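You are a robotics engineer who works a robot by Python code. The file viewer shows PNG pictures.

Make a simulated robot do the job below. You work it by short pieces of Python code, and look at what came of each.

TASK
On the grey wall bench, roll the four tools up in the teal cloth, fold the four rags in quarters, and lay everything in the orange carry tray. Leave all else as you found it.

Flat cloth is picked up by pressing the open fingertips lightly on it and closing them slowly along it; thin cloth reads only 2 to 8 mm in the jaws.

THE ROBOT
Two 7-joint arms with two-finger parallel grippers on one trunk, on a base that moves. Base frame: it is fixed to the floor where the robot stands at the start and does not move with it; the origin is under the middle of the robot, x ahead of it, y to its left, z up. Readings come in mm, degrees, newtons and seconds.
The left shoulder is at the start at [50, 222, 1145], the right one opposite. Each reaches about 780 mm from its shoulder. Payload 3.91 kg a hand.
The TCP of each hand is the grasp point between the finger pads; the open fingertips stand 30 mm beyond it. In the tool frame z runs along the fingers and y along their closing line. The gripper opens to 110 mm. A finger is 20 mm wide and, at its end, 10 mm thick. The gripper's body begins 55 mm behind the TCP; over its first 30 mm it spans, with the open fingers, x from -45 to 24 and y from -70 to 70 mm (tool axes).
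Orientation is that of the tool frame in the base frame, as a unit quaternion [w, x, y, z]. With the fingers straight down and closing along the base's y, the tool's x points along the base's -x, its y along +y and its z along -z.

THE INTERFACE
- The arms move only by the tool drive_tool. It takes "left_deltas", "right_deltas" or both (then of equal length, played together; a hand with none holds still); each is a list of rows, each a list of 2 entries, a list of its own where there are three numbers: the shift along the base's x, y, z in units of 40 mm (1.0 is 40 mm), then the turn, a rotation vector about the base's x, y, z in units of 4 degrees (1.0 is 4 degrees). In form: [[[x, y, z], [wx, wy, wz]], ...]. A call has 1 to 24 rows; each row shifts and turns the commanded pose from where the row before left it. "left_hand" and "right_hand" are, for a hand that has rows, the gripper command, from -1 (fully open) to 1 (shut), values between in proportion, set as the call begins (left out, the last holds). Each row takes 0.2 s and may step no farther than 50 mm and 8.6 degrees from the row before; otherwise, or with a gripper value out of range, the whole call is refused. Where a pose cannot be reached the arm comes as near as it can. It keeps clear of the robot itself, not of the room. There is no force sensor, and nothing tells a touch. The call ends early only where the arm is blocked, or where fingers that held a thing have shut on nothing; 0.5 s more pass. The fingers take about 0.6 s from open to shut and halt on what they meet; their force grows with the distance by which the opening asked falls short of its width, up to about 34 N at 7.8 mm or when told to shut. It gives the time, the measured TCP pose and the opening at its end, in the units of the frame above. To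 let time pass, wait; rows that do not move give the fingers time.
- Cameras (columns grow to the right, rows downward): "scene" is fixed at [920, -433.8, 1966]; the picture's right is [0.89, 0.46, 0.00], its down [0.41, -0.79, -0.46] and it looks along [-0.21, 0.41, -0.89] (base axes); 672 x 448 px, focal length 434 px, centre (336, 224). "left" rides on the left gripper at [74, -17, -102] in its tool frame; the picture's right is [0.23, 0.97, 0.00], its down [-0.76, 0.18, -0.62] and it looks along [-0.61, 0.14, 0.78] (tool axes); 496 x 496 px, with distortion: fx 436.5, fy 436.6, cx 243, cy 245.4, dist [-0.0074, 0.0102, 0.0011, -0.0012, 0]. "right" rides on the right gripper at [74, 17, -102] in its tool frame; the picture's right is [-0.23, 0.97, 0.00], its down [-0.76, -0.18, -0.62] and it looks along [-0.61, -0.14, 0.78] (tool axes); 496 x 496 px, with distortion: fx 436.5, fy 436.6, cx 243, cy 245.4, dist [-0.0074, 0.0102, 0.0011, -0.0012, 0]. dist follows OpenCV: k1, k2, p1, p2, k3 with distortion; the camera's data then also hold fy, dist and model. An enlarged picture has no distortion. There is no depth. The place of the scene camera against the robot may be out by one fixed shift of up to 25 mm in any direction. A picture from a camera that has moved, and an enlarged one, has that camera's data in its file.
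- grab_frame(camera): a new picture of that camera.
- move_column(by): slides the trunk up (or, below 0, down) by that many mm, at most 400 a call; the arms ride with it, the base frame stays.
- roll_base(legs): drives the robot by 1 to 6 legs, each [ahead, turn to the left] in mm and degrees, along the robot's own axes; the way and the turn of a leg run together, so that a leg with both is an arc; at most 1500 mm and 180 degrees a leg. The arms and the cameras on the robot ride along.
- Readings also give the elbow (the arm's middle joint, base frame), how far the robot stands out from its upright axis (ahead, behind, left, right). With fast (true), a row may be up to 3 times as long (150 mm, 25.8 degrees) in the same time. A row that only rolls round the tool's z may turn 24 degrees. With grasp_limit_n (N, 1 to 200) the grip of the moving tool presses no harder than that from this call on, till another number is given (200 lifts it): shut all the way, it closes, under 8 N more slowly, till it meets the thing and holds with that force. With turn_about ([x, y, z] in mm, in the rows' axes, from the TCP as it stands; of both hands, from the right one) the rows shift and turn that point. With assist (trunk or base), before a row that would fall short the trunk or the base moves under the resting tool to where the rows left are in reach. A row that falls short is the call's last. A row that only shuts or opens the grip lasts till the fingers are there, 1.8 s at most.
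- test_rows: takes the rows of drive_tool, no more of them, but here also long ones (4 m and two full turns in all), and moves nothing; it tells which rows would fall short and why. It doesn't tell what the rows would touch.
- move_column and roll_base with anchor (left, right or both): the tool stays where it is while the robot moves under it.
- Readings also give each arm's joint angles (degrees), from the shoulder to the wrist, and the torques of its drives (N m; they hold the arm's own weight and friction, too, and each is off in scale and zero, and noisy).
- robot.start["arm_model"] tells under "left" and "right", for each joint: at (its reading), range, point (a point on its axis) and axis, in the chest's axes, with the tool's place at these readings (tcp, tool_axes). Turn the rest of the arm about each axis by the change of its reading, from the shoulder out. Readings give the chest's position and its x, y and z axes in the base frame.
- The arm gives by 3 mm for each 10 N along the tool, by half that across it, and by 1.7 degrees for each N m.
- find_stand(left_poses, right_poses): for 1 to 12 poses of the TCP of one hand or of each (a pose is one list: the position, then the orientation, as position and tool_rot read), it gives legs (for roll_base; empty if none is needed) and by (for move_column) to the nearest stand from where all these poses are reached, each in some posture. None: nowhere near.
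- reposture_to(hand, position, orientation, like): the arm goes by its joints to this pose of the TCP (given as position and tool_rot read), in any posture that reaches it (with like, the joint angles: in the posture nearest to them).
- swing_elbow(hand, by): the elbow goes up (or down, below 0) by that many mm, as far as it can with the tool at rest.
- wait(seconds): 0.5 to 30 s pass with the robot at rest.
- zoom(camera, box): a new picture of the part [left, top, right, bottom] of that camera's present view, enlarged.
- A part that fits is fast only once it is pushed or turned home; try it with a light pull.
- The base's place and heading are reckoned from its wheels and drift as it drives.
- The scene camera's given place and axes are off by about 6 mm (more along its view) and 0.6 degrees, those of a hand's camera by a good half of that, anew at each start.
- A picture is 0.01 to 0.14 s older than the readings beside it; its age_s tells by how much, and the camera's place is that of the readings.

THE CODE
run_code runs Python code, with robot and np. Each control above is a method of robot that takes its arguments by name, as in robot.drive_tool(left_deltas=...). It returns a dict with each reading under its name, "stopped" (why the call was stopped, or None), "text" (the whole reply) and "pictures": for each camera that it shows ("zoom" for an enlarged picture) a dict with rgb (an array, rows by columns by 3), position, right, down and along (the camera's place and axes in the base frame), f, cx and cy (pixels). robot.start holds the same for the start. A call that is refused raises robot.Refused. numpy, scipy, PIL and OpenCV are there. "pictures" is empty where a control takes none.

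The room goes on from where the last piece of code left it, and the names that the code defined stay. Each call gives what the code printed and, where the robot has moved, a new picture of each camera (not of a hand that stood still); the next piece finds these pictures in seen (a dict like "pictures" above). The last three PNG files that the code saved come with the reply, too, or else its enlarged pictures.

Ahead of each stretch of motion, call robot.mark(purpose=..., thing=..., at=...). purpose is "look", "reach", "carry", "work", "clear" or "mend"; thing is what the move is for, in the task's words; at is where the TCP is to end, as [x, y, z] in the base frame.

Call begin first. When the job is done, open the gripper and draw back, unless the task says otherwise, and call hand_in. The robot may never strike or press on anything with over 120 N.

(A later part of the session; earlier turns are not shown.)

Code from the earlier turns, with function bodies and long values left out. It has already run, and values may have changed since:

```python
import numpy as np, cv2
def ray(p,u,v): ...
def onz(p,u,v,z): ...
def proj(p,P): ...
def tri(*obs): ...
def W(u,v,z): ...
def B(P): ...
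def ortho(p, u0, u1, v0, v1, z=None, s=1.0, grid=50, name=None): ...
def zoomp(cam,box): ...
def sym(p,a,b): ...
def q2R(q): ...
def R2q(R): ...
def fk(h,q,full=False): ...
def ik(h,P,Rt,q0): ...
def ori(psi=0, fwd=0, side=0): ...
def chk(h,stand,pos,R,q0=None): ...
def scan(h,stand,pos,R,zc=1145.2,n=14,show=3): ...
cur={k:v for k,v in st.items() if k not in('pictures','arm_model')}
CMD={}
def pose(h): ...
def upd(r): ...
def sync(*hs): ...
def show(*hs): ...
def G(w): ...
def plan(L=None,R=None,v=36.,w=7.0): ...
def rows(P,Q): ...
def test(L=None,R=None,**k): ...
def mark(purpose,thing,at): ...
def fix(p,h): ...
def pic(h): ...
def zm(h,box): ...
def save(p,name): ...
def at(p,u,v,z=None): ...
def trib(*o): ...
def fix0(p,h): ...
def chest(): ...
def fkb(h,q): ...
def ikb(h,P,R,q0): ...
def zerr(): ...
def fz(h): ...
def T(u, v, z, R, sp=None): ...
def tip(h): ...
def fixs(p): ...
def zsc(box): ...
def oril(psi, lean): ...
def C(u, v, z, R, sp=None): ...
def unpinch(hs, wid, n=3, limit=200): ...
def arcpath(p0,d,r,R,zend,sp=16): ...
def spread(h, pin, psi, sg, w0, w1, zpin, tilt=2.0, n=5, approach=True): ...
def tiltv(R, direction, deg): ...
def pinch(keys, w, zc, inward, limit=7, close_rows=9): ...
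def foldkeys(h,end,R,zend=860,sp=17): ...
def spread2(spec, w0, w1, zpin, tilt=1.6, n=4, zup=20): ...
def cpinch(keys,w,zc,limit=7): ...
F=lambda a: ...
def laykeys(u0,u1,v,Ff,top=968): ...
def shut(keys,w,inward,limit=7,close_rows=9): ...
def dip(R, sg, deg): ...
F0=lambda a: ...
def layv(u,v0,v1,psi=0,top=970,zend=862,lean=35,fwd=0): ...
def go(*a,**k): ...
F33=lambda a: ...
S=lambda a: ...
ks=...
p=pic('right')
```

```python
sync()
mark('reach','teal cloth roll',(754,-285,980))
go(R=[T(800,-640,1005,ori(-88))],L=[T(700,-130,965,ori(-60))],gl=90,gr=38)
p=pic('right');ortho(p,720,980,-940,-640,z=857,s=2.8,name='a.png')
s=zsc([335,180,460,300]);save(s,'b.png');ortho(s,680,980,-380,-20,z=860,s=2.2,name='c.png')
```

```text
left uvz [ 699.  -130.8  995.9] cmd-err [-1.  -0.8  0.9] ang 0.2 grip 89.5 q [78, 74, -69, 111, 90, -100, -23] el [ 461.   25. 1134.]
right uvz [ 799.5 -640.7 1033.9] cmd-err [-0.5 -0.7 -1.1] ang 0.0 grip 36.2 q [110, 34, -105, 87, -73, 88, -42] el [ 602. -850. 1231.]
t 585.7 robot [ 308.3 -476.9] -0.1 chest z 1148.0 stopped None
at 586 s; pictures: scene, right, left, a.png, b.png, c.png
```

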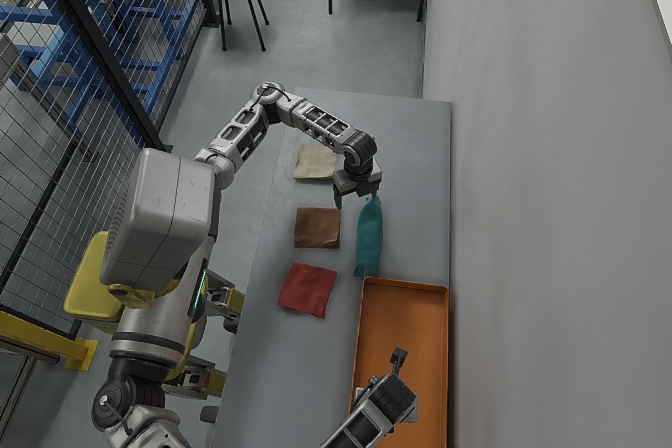

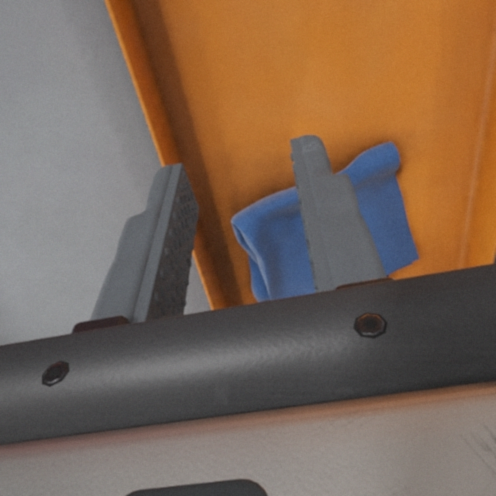

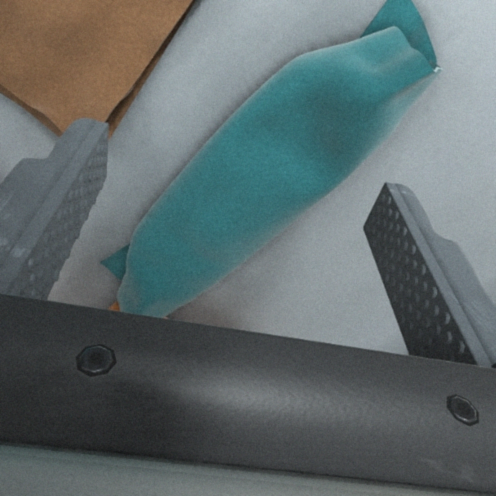

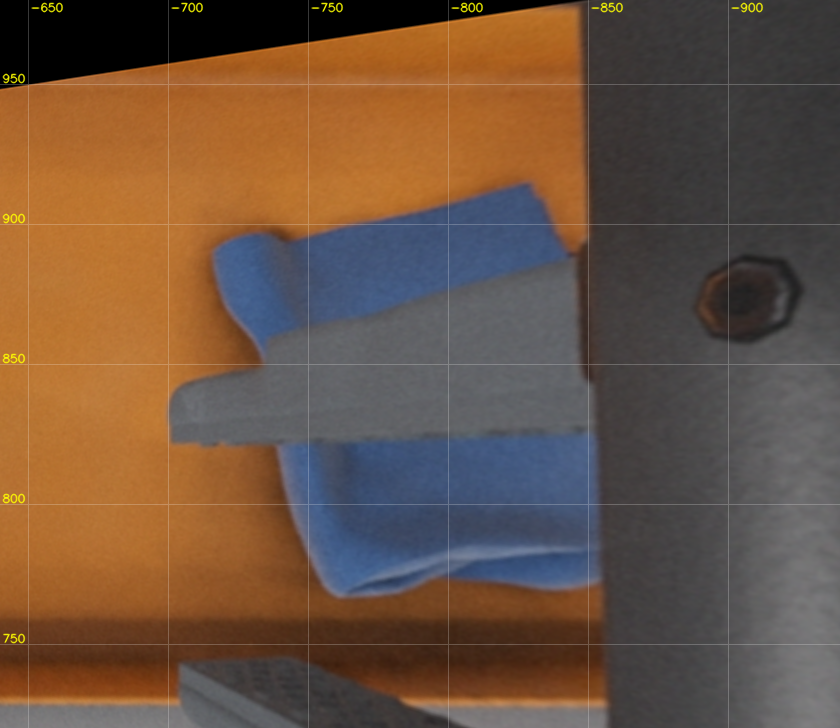

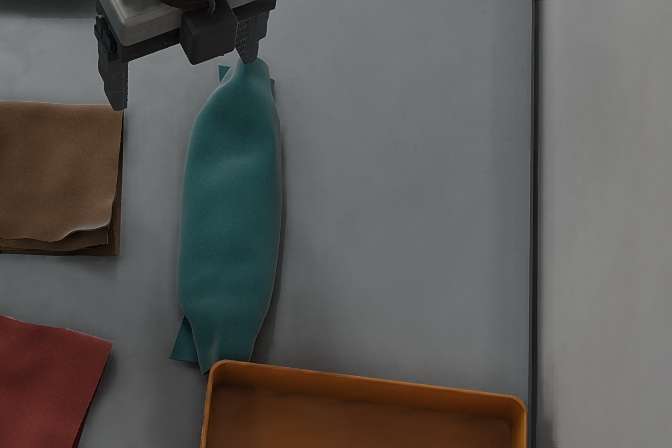

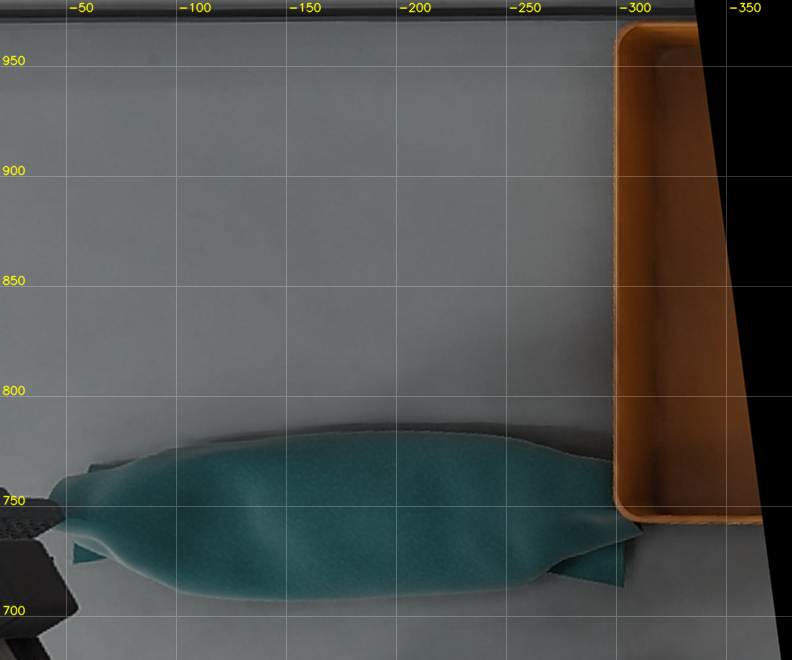

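```python
R9=ori(-90)
kl=[T(740,-85,955,ori(-80)),T(753,-72,925,R9,24)];kr=[T(760,-360,975,R9),T(753,-285,930,R9,24)]
F0=lambda a:ori(-90,a)
tl=[T(753,-72,851,R9),T(753,-72,960,R9),T(840,-349,960,F0(10)),T(916,-349,860,F0(20))];tr=[T(753,-285,851,R9),T(753,-285,960,R9),T(840,-562,960,F0(10)),T(916,-562,860,F0(20))]
r=test(L=kl+tl,R=kr+tr)
if 'every row' in r['text']:
    go(L=kl,R=kr,gl=72,gr=72)
    q=pic('left');p=pic('right')
    ortho(q,680,830,-170,-10,z=858,s=4,grid=20,name='a.png');ortho(p,680,830,-370,-210,z=858,s=4,grid=20,name='b.png')
```

```text
29 rows: right hand would fall short: row 9, 10, 11, 12, 13, 14 (row 9: joint 2 at its end (1 is at the shoulder); short by 5.0 mm and 0.0 degrees; another posture of the arm reaches the last pose; with assist the robot looks for a place from which the rows are in reach)
at 586 s; pictures: scene
```

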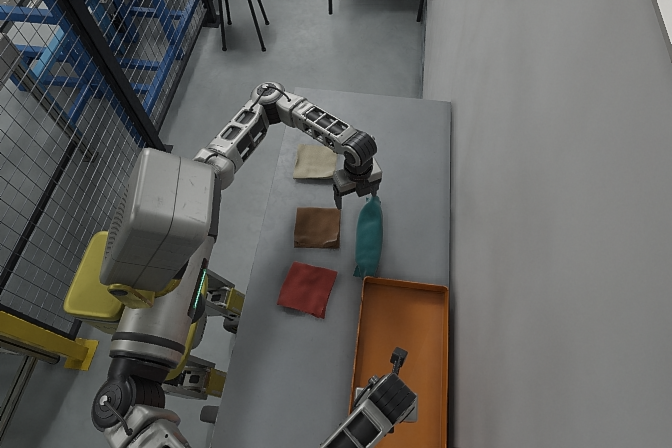

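```python
for sd in (7,10,13):
    Rs=ori(-90,0,sd)
    kr=[T(760,-360,975,ori(-90,0,5)),T(753,-290,930,Rs,24)]
    tr=[T(753,-283,852,Rs),T(753,-283,960,Rs),T(840,-560,960,ori(-90,10,sd)),T(916,-560,860,ori(-90,20,sd))]
    r=test(L=kl+tl,R=kr+tr)
```

```text
28 rows: every row is in reach
28 rows: every row is in reach
28 rows: every row is in reach
at 586 s; pictures: scene
```

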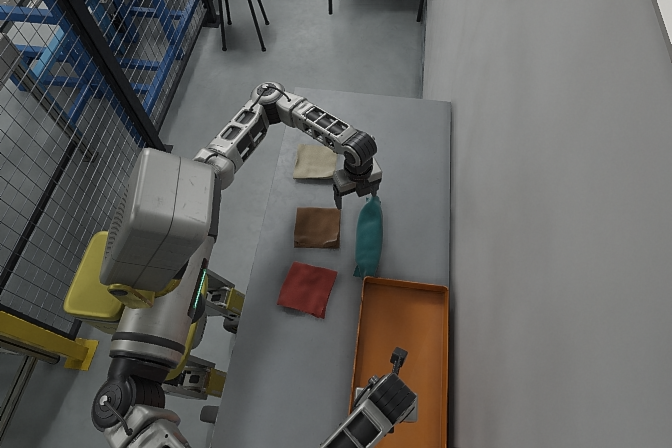

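```python
Rs=ori(-90,0,8)
kr=[T(760,-360,975,ori(-90,0,5)),T(753,-288,925,Rs,24)]
go(L=kl,R=kr,gl=72,gr=72)
q=pic('left');p=pic('right')
ortho(q,680,830,-170,-10,z=858,s=4,grid=20,name='a.png');ortho(p,680,830,-370,-210,z=858,s=4,grid=20,name='b.png')
```

```text
left uvz [752.  -72.3 955.6] cmd-err [-1.  -0.3  0.6] ang 0.4 grip 72.5 q [77, 70, -73, 92, 86, -94, -68] el [ 479.   17. 1126.]
right uvz [ 753.4 -292.8  953.7] cmd-err [ 0.4 -0.7 -1. ] ang 0.4 grip 72.2 q [96, -21, -102, 49, -73, 76, -22] el [ 629. -577. 1172.]
t 588.7 robot [ 308.3 -476.9] -0.1 chest z 1147.8 stopped None
at 589 s; pictures: scene, right, left, a.png, b.png
```

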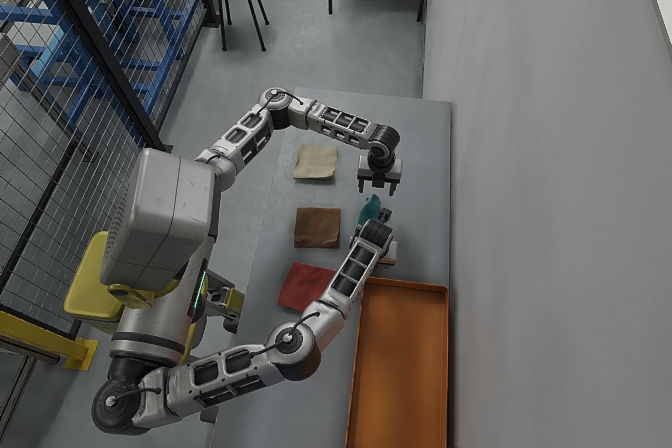

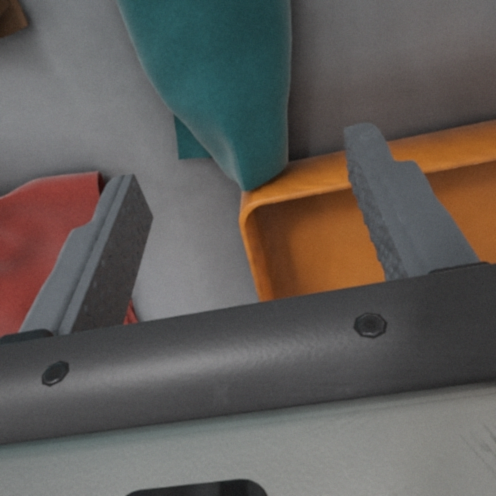

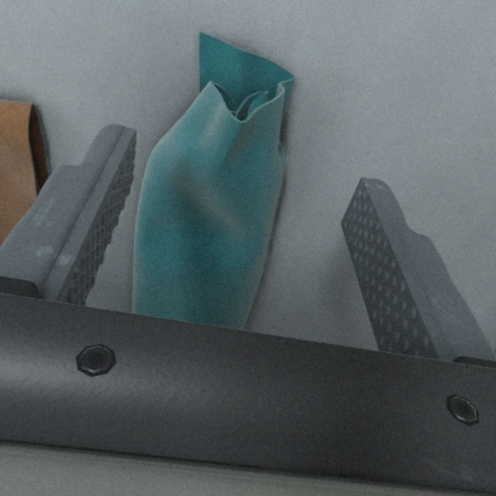

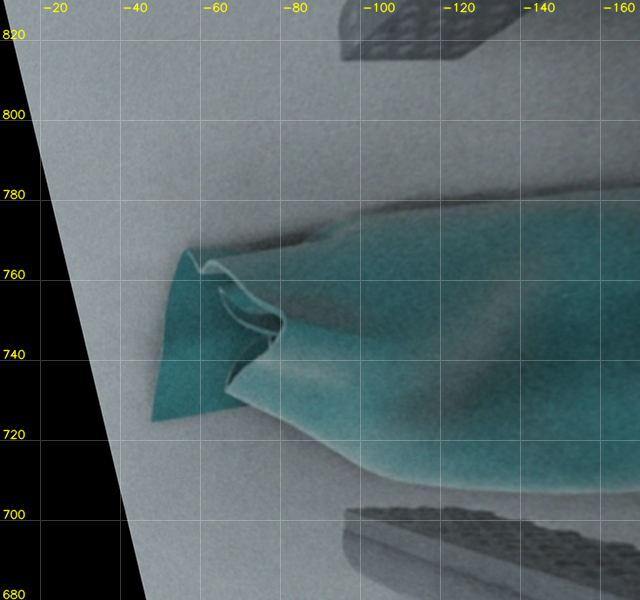

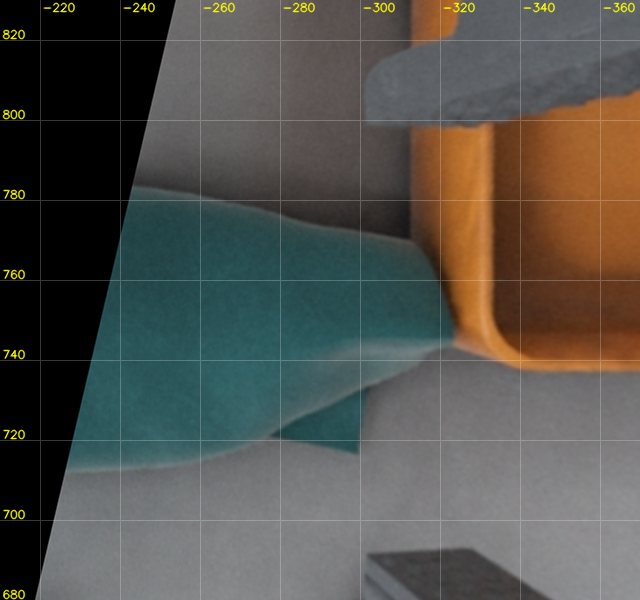

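```python
sync()
kl=[T(749,-77,875,R9,18),T(749,-77,858,R9,9),T(749,-77,851.2,R9,4)];kr=[T(752,-288,875,Rs,18),T(752,-287.5,858,Rs,9),T(752,-287.5,852.0,Rs,4)]
if 'every row' in test(L=kl,R=kr)['text']:
    mark('reach','teal cloth roll',(749,-77,881))
    go(L=kl,R=kr,gl=72,gr=72,grasp_limit_n=200)
    go(L=[(None,None)],R=[(None,None)],gl=0,gr=0,grasp_limit_n=14,quiet=True);print(cur['left_grip_width'],cur['right_grip_width'])
    go(L=[(None,None)],R=[(None,None)],gl=0,gr=0,grasp_limit_n=30,quiet=True);print(cur['left_grip_width'],cur['right_grip_width'])
    s=zsc([335,180,460,300]);save(s,'b.png')
```

```text
7 rows: every row is in reach
left uvz [748.7 -76.7 881.6] cmd-err [-0.3  0.3  0.4] ang 0.4 grip 72.5 q [68, 69, -76, 92, 82, -84, -68] el [ 477.   16. 1106.]
right uvz [ 751.2 -291.7  882.2] cmd-err [-0.8 -0.1  0.5] ang 0.4 grip 72.2 q [88, -22, -107, 47, -77, 70, -24] el [ 627. -571. 1132.]
t 590.4 robot [ 308.3 -476.9] -0.1 chest z 1147.9 stopped None
6.0 7.9
5.3 6.7
at 595 s; pictures: scene, right, left, b.png
```

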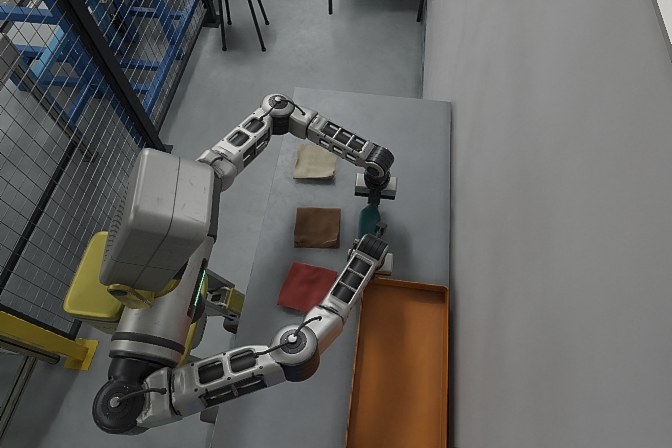

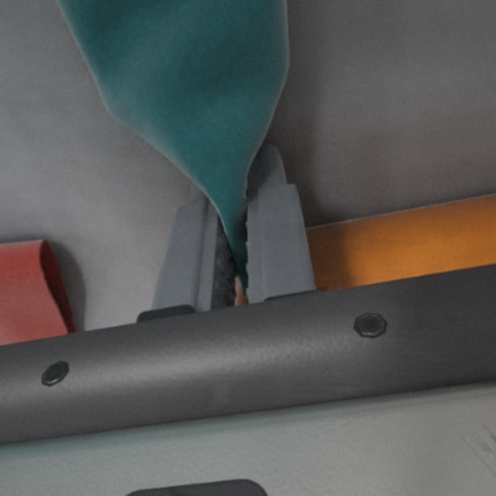

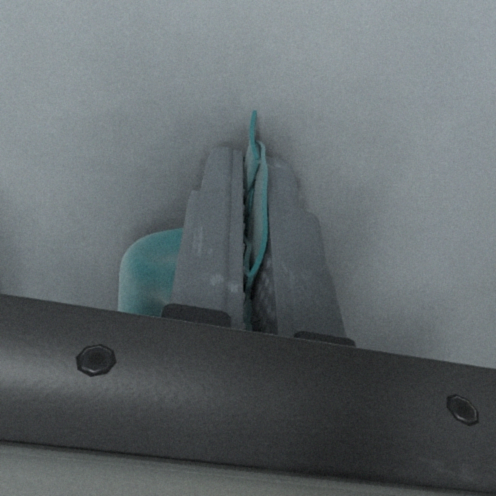

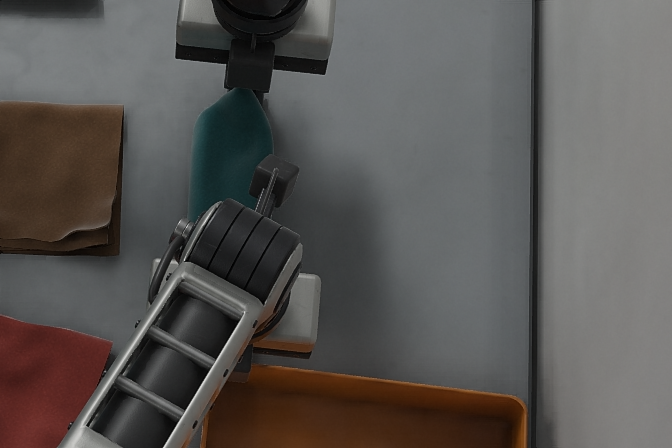

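```python
mark('carry','teal cloth roll',(906,-352,890))
go(L=[T(750,-75,872,R9,7),T(755,-76,950,R9,16)],R=[T(753,-286,873,Rs,7),T(757,-287,951,Rs,16)],gl=0,gr=0,grasp_limit_n=30)
s=zsc([335,160,460,300]);save(s,'b.png')
```

```text
left uvz [754.9 -76.6 981. ] cmd-err [-0.1 -0.6  1. ] ang 0.5 grip 5.3 q [80, 69, -73, 92, 87, -98, -68] el [ 483.   16. 1132.]
right uvz [ 755.5 -291.6  981.2] cmd-err [-1.5 -0.4  0.5] ang 0.4 grip 6.7 q [98, -20, -100, 48, -73, 78, -23] el [ 627. -577. 1184.]
t 597.4 robot [ 308.3 -476.9] -0.1 chest z 1147.5 stopped None
at 598 s; pictures: scene, right, left, b.png
```

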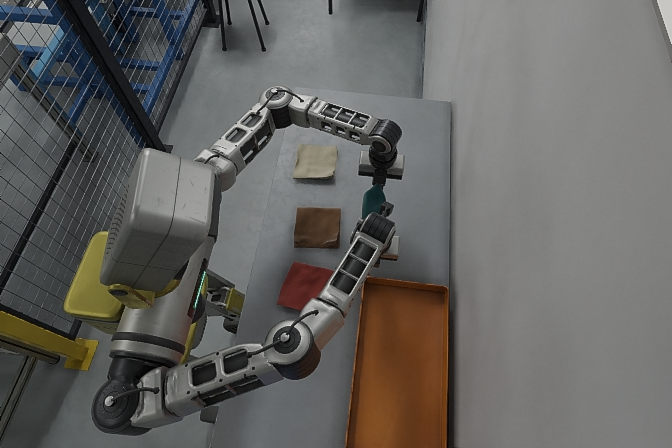

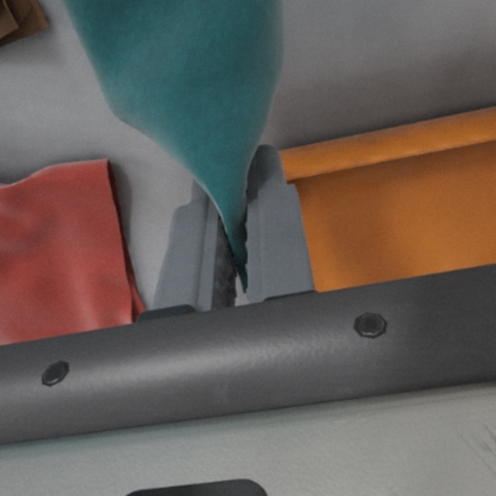

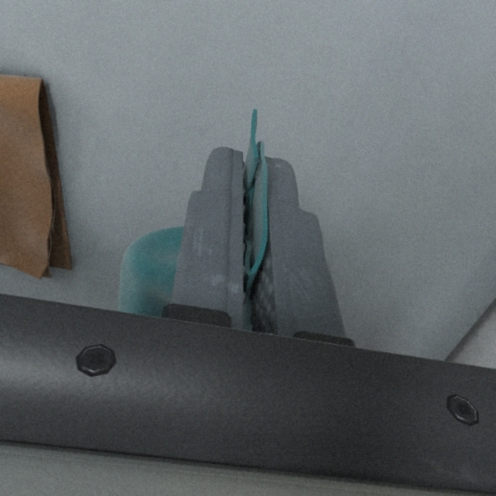

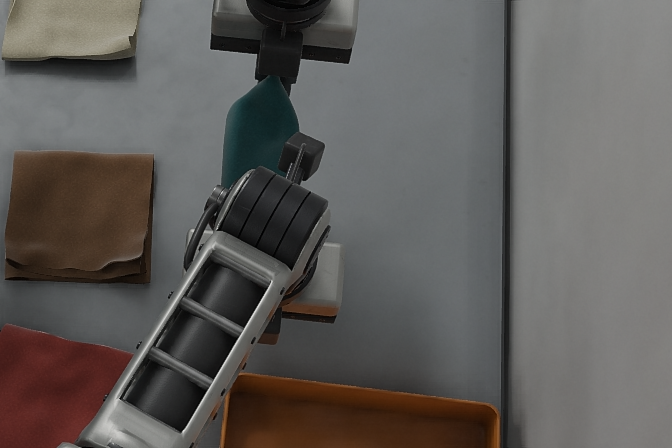

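```python
Fr=lambda a:ori(-90,a,8)
kl=[T(850,-335,945,F0(9),24),T(895,-351,900,F0(15),16),T(912,-351,875,F0(18),9),T(917,-351,863,F0(18),4)]
kr=[T(851,-546,946,Fr(9),24),T(896,-561.5,901,Fr(15),16),T(913,-561.5,876,Fr(18),9),T(918,-561.5,864,Fr(18),4)]
if 'every row' in test(L=kl,R=kr)['text']:
    go(L=kl,R=kr,gl=0,gr=0,grasp_limit_n=30)
    s=zsc([340,260,470,400]);save(s,'b.png')
```

```text
22 rows: every row is in reach
left uvz [ 907.9 -351.8  891.7] cmd-err [ 0.2 -0.8  0.2] ang 0.6 grip 5.0 q [75, 22, -79, 69, 62, -77, -44] el [ 632. -160. 1079.]
right uvz [ 908.3 -565.8  892.1] cmd-err [-0.5 -0.3 -0.2] ang 0.2 grip 6.0 q [93, 19, -111, 68, -89, 55, -38] el [ 646. -778. 1154.]
t 602.8 robot [ 308.3 -476.9] -0.1 chest z 1148.0 stopped None
at 603 s; pictures: scene, right, left, b.png
```

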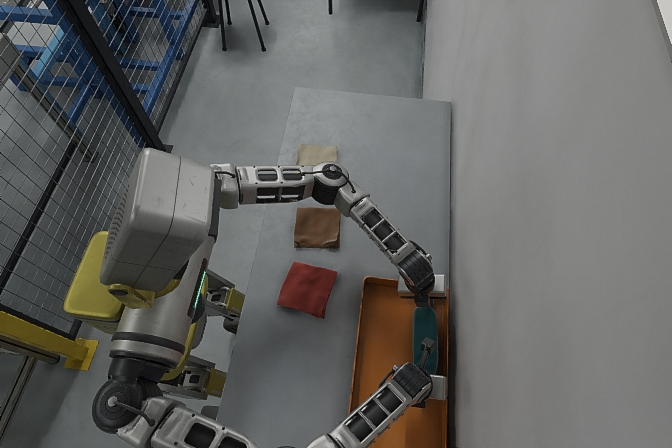

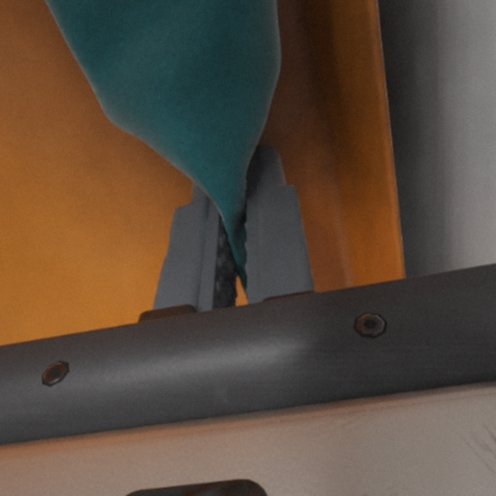

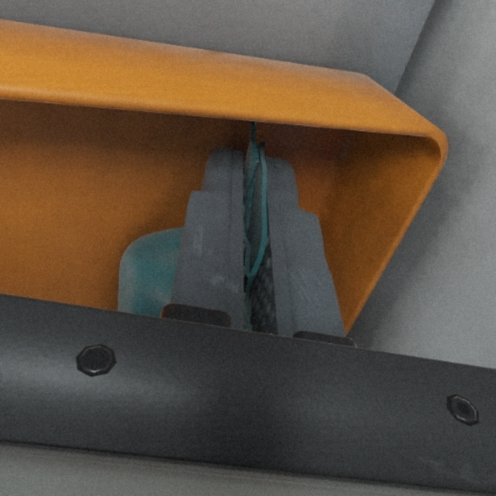

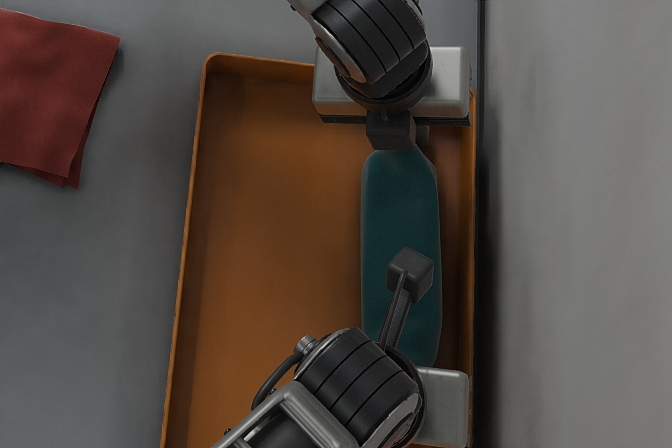

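```python
ortho(s,720,990,-620,-290,z=872,s=2.6,grid=20,name='a.png');None
```

```text
at 603 s; pictures: a.png
```

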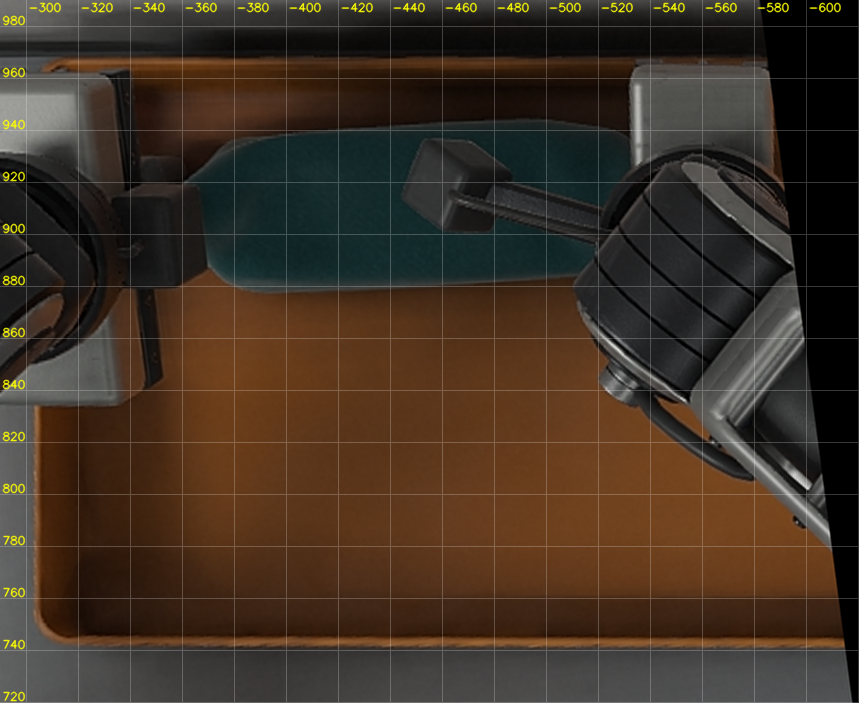

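```python
mark('clear','teal cloth roll',(880,-351,985))
go(L=[T(917,-351,863.5,F0(18),1)],R=[T(918,-561.5,864.5,Fr(18),1)],gl=26,gr=26,grasp_limit_n=200,quiet=True)
kl=[T(907,-351,895,F0(18),10),T(888,-351,955,F0(18),18)];kr=[T(908,-565,896,Fr(18),10),T(889,-574,956,Fr(18),18)]
go(L=kl,R=kr,gl=26,gr=26)
s=zsc([340,260,470,400]);save(s,'b.png')
```

```text
left uvz [ 878.8 -351.1  983.6] cmd-err [ 0.1 -0.1  0.1] ang 0.4 grip 26.2 q [83, 27, -76, 81, 68, -88, -39] el [ 631. -137. 1120.]
right uvz [ 878.8 -578.4  984.2] cmd-err [-1.  -0.5 -0.1] ang 0.2 grip 26.2 q [103, 26, -108, 81, -87, 63, -34] el [ 627. -815. 1206.]
t 610.1 robot [ 308.3 -476.9] -0.1 chest z 1148.8 stopped None
at 610 s; pictures: scene, right, left, b.png
```

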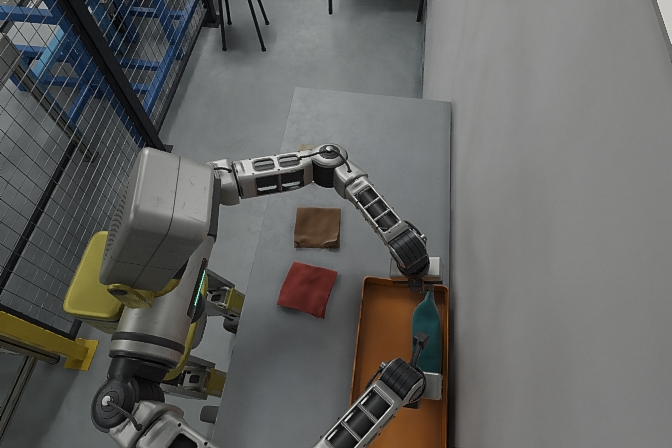

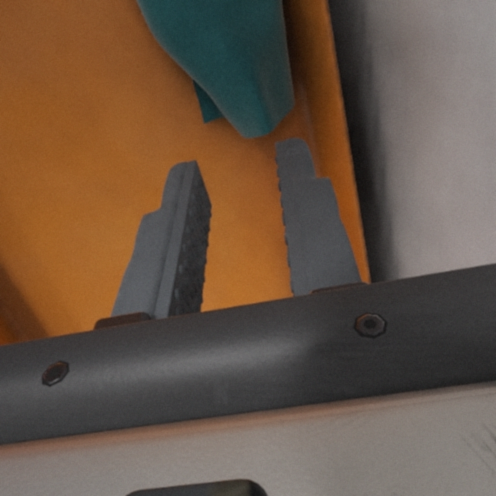

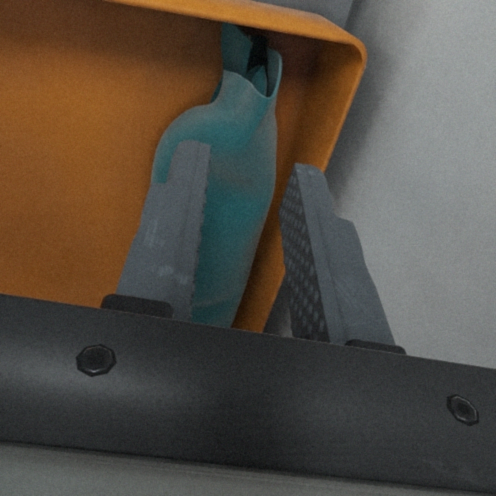

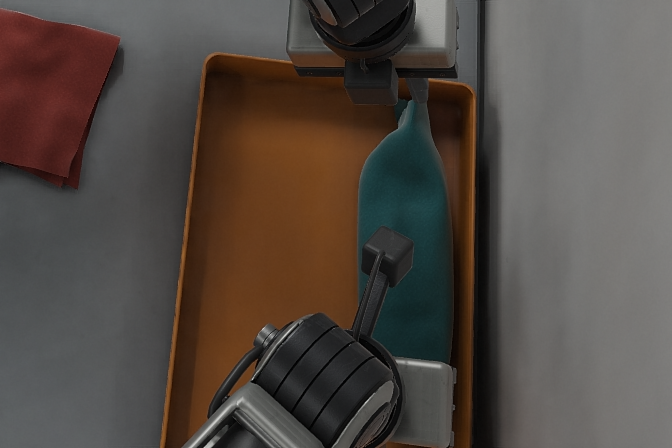

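```python
sync();Rb=ori(5)
kl=[T(760,-260,975,ori(-50,8)),T(595,-130,925,Rb)];kr=[T(780,-680,985,ori(-65,8)),T(660,-740,985,ori(-30))]
if 'every row' in test(L=kl,R=kr)['text']:
    mark('reach','brown rag',(593,-130,955))
    go(L=kl,R=kr,gl=40,gr=40)
    q=pic('left');ortho(q,500,720,-270,-40,z=856,s=3,name='a.png')
    s=zsc([340,260,470,448]);save(s,'b.png')
```

```text
14 rows: every row is in reach
left uvz [ 595.  -130.4  955.1] cmd-err [-0.  -0.4  0.1] ang 0.1 grip 40.1 q [66, 93, -67, 134, 90, -88, 46] el [ 364.   43. 1155.]
right uvz [ 660.3 -740.8 1014.6] cmd-err [ 0.3 -0.8 -0.4] ang 0.5 grip 40.1 q [118, 66, -110, 124, -77, 89, -95] el [ 480. -965. 1206.]
t 613.3 robot [ 308.3 -476.9] -0.1 chest z 1148.3 stopped None
at 613 s; pictures: scene, right, left, a.png, b.png
```

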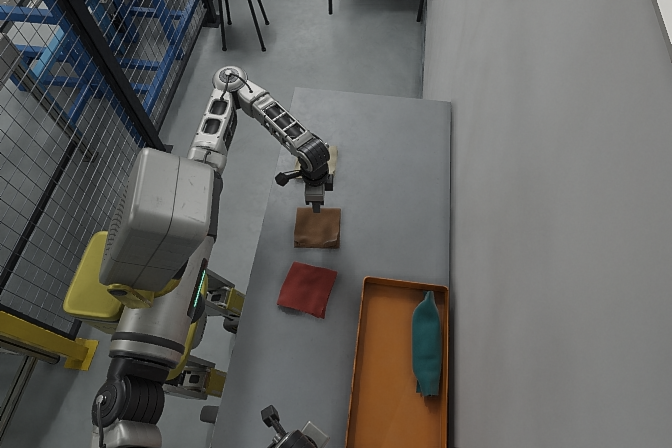

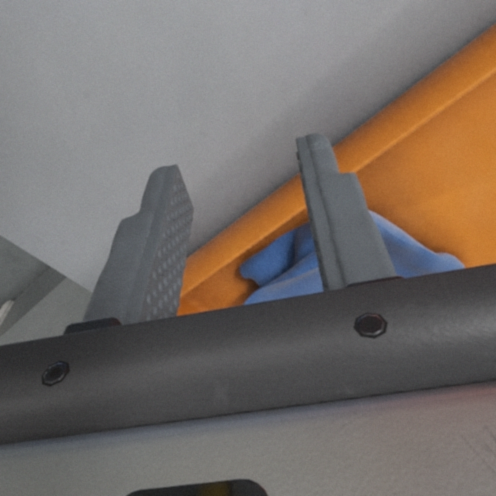

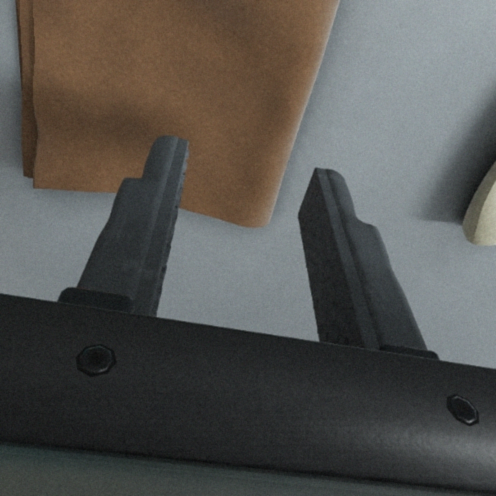

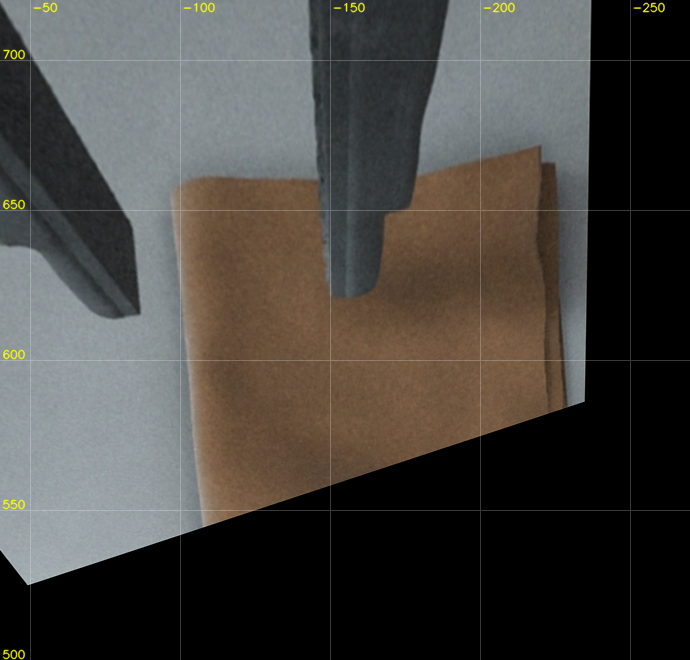

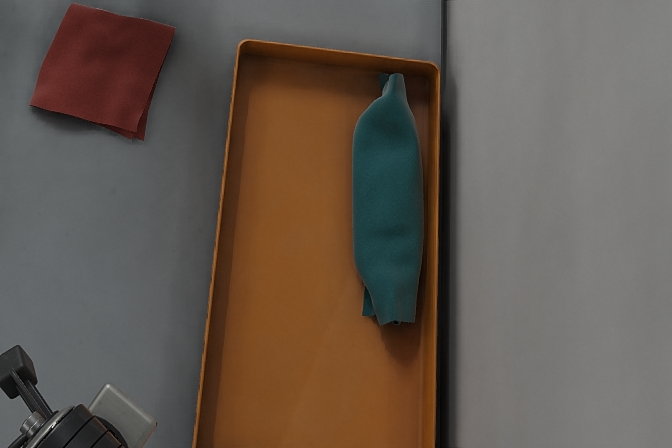

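```python
sync('left');Rb=ori(5.5)
def spinch(h,u,v,R,w,zc,sg):
    # sg: sign of tool y that points outward (to the spine)
    K='L' if h=='left' else 'R';g='gl' if h=='left' else 'gr'
    go(**{K:[T(u,v,zc+16,R,20),T(u,v,zc+6,R,8),T(u,v,zc,R,4)],g:w},grasp_limit_n=200,quiet=True);print('press',tip(h))
    y=R[:,1].copy();y[2]=0;s=(w-6)/2
    go(**{K:[(CMD[h][0]-sg*s*y,R,s/9+1e-3)],g:0},grasp_limit_n=7,quiet=True);print('7 N',cur[h+'_grip_width'])
    go(**{K:[(CMD[h][0]+np.array([0,0,1.5]),R,1)],g:0},grasp_limit_n=28,quiet=True);print('28 N',cur[h+'_grip_width'],tip(h))
spinch('left',594.5,-130.5,Rb,40,851.3,1)
s=zsc([275,180,365,265]);save(s,'b.png')
```

```text
press [ 595.  -130.8  854.7]
7 N 8.2
28 N 2.2 [ 596.5 -147.7  855.2]
at 618 s; pictures: scene, left, b.png
```

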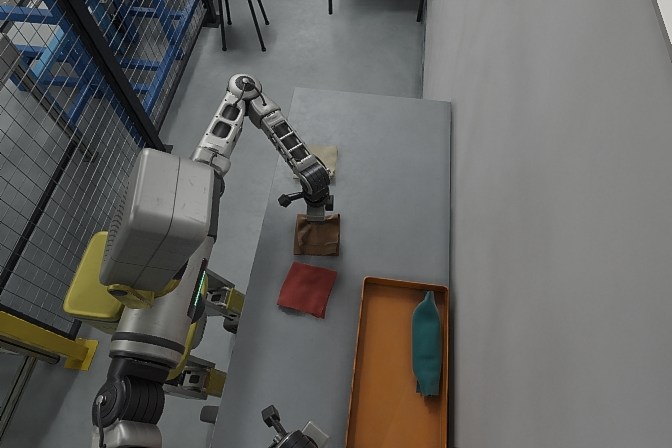

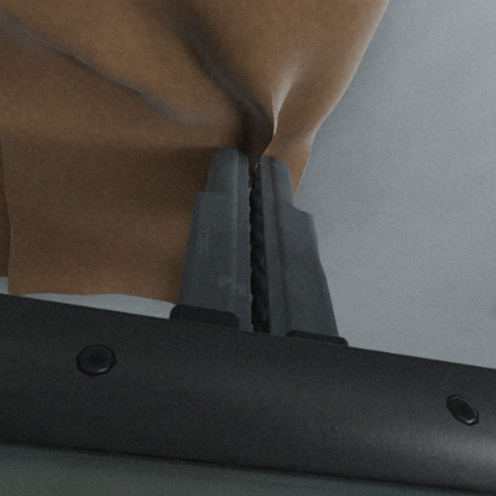

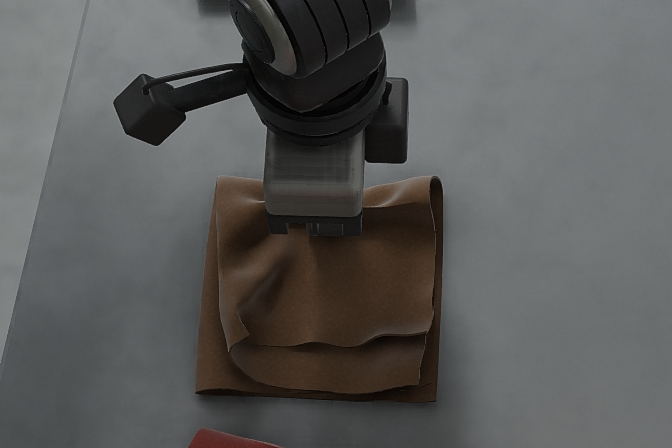

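```python
mark('mend','brown rag',(594.5,-130.5,882))
P,R=CMD['left'];CMD['left']=(P,R)
go(L=[(P+np.array([0,0,-1.5]),R,1)],gl=0,quiet=True)
unpinch({'left':1},{'left':38})
print(tip('left'),cur['left_grip_width'])
s=zsc([275,180,365,265]);save(s,'b.png')
```

```text
[ 595.4 -131.   854.6] 37.2
at 621 s; pictures: scene, left, b.png
```

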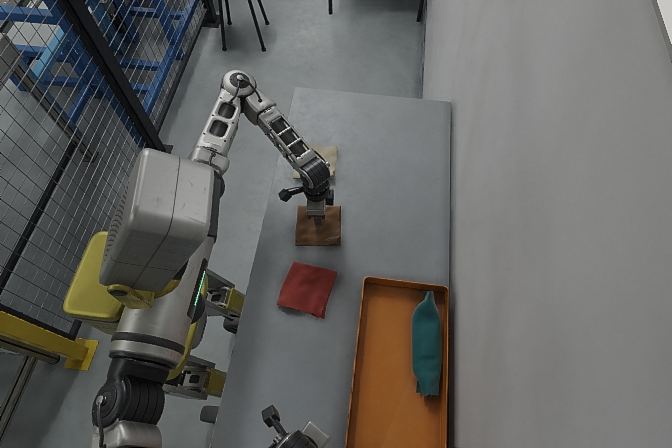

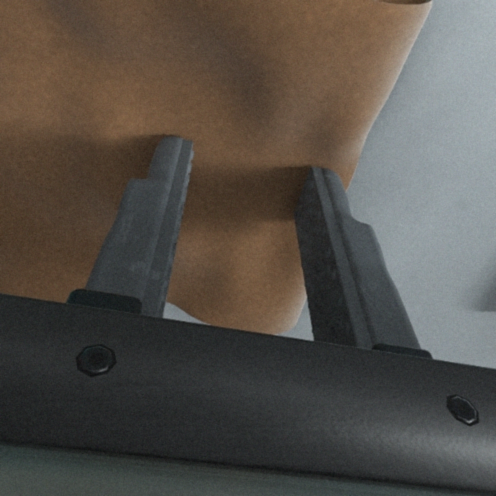

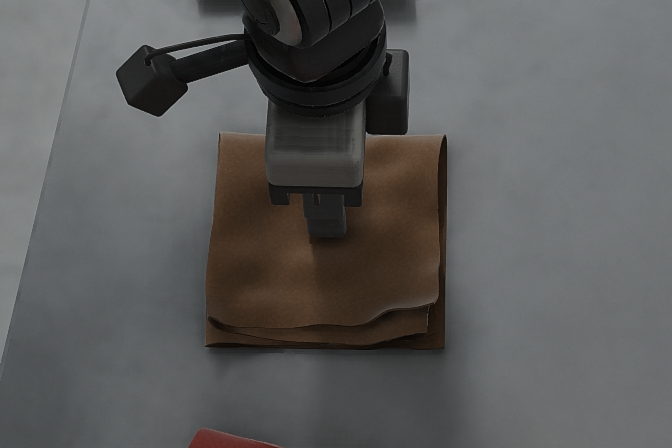

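```python
P,R=pose('left');Rc=CMD['left'][1]
print('y tilt',np.degrees(np.arcsin(R[2,1])),'cmd',np.degrees(np.arcsin(Rc[2,1])),'x tilt',np.degrees(np.arcsin(R[2,0])),zerr())
save(zm('left',[130,90,400,260]),'a.png')
```

```text
y tilt 0.2851773125654549 cmd 0.0 x tilt -0.2988063892099625 {'left': np.float64(3.3), 'right': np.float64(-0.3)}
at 621 s; pictures: a.png
```

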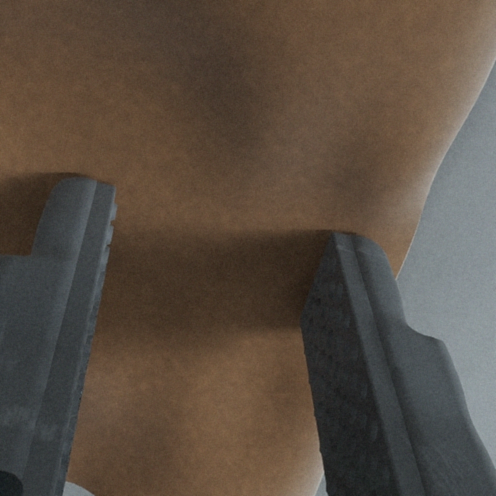

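```python
P,R=CMD['left'];t=P+30*R[:,2]
R1=dip(Rb,-1,0.45)
go(L=[T(t[0],t[1],848.6,R1,2)],gl=38,quiet=True)
P,R=pose('left');print('y tilt',np.degrees(np.arcsin(R[2,1])),'cmd',np.degrees(np.arcsin(R1[2,1])),zerr())
y=Rb[:,1]
go(L=[(CMD['left'][0]-8*y,R1,4)],gl=22,grasp_limit_n=25,quiet=True);print(cur['left_grip_width'],tip('left'))
s=zsc([275,180,365,265]);save(s,'b.png')
```

```text
y tilt 0.5091859066034327 cmd 0.44999999999999996 {'left': np.float64(5.7), 'right': np.float64(-0.2)}
21.8 [ 596.2 -136.2  853.9]
at 622 s; pictures: scene, left, b.png
```

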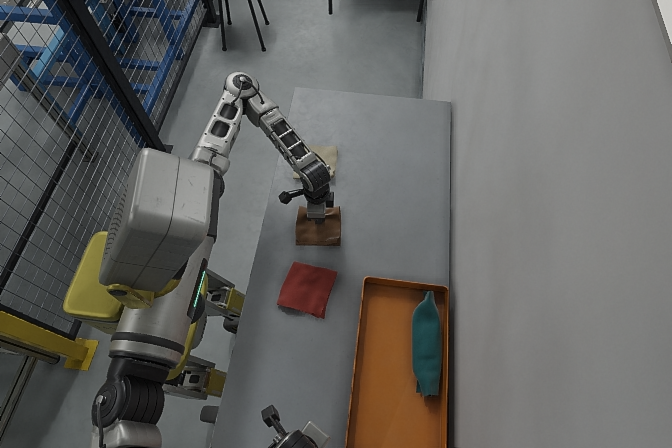

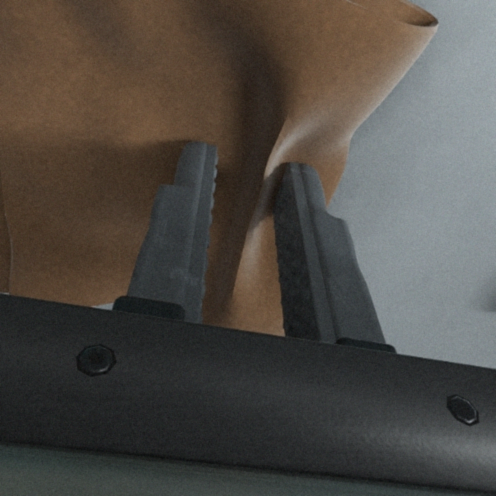

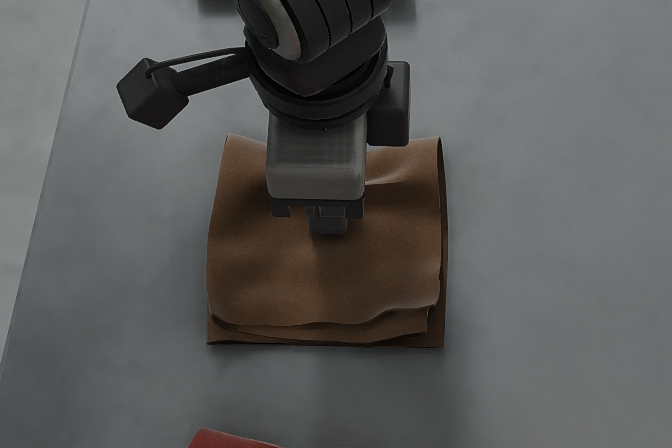

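```python
go(L=[(CMD['left'][0]-7*y,R1,2.5)],gl=0,grasp_limit_n=14,quiet=True);print(cur['left_grip_width'],tip('left'))
s=zsc([275,180,365,265]);save(s,'b.png')
```

```text
4.3 [ 596.9 -143.6  853.7]
at 623 s; pictures: scene, left, b.png
```

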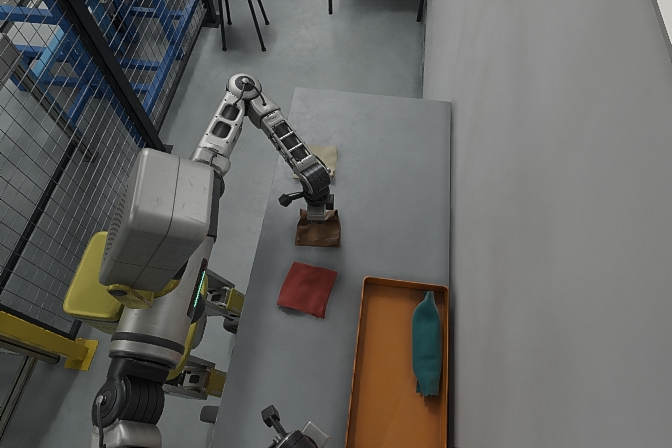

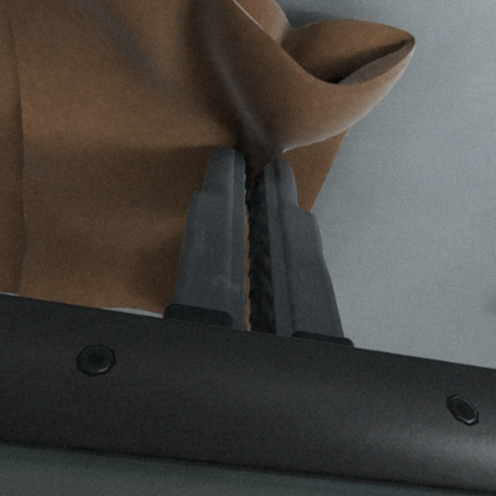

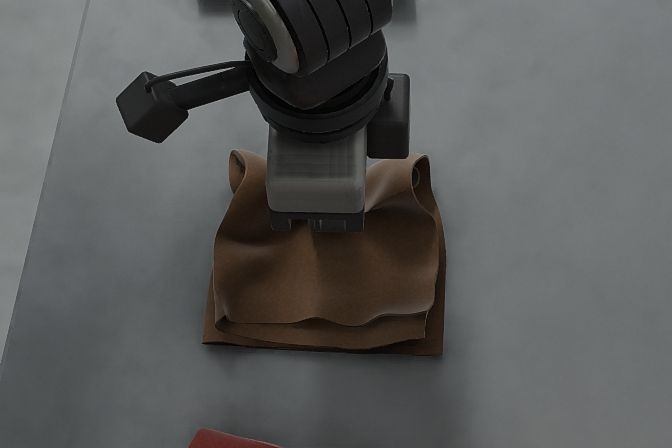

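```python
mark('carry','brown rag',(808,-495,885))
t=tip('left')
go(L=[T(t[0],t[1],858,Rb,4),T(t[0]+1,t[1]-12,920,Rb,12)],gl=0,quiet=True);print(cur['left_grip_width'])
s=zsc([275,170,365,265]);save(s,'b.png')
```

```text
2.4
at 625 s; pictures: scene, left, b.png
```

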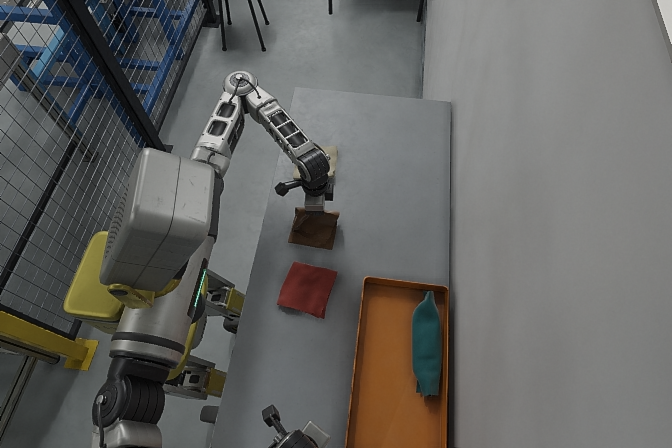

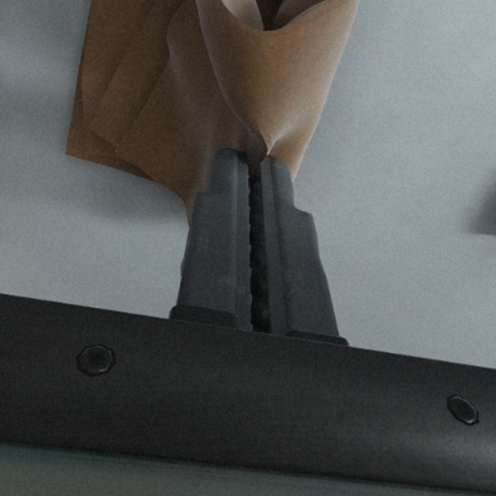

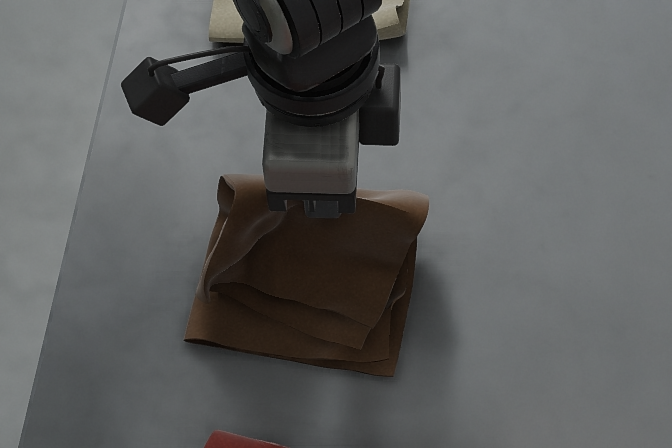

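```python
ks=[T(598,-135,892,ori(5),12)]
for a in (155,130,105,80,55,30,8):
    ks.append(T(703+106*np.cos(np.radians(a)),-135+106*np.sin(np.radians(a)),888,ori(min(5,a-180+22)),20))
ks+=[T(809,-170,892,ori(-170),20),T(809,-240,905,ori(-179),20)]
k2=[T(809,-300,925,ori(-180),16),T(809,-370,922,ori(-180),16),T(809,-450,900,ori(-180),16),T(809,-555,875,ori(-180),16),T(809,-565,852,ori(-180),6)]
r=test(L=ks+k2)
if 'every row' in r['text']:
    go(L=ks,gl=0)
    s=zsc([330,170,450,300]);save(s,'b.png')
```

```text
58 rows: every row is in reach
left uvz [ 809.4 -239.9  934.7] cmd-err [ 0.4  0.1 -0.3] ang 0.2 grip 2.4 q [76, 44, -74, 87, 80, -96, -137] el [ 583.  -63. 1100.]
t 633.1 robot [ 308.3 -476.9] -0.1 chest z 1147.4 stopped None
at 633 s; pictures: scene, left, b.png
```

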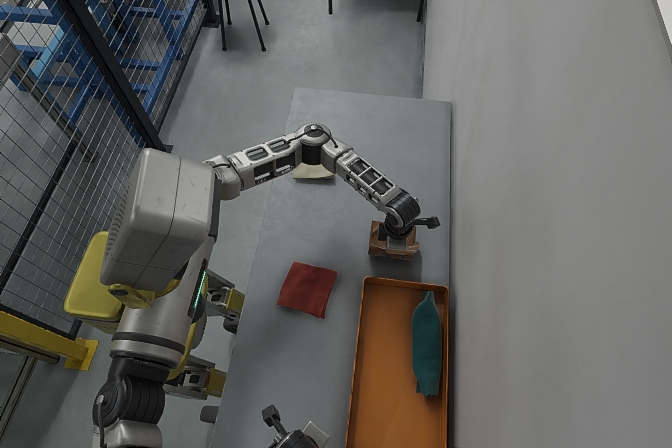

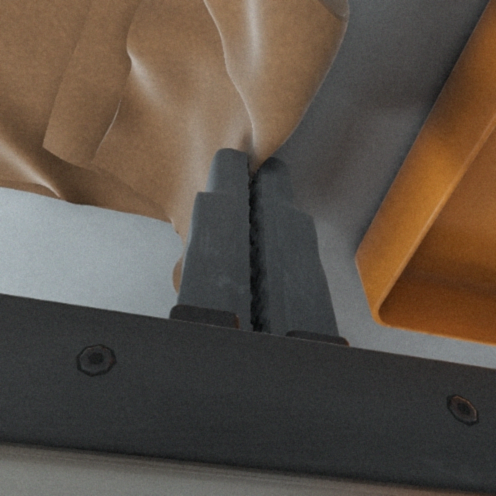

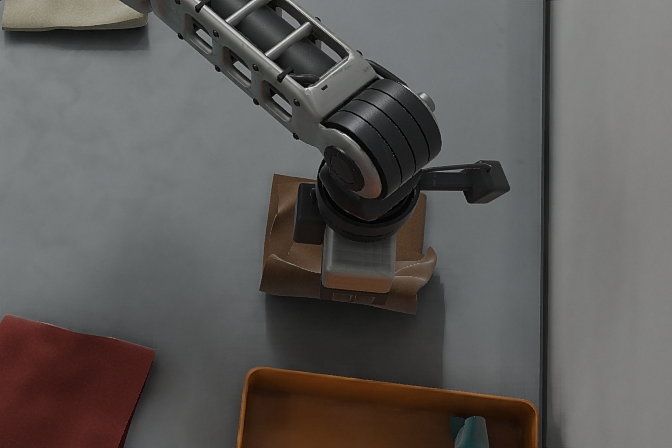

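```python
ortho(s,720,900,-320,-100,z=865,s=3,grid=20,name='a.png')
Rz=ori(-180)
k2=[T(811,-285,930,Rz,16),T(811,-370,926,Rz,16),T(811,-450,900,Rz,16),T(811,-545,876,Rz,16)]
go(L=k2,gl=0)
s=zsc([340,270,470,420]);save(s,'b.png');ortho(s,720,980,-640,-300,z=858,s=2.5,name='c.png')
```

```text
left uvz [ 811.  -544.4  906. ] cmd-err [0.  0.6 0. ] ang 0.4 grip 2.4 q [79, -6, -81, 55, 75, -92, -120] el [ 647. -306. 1092.]
t 637.7 robot [ 308.3 -476.9] -0.1 chest z 1147.6 stopped None
at 638 s; pictures: scene, left, a.png, b.png, c.png
```

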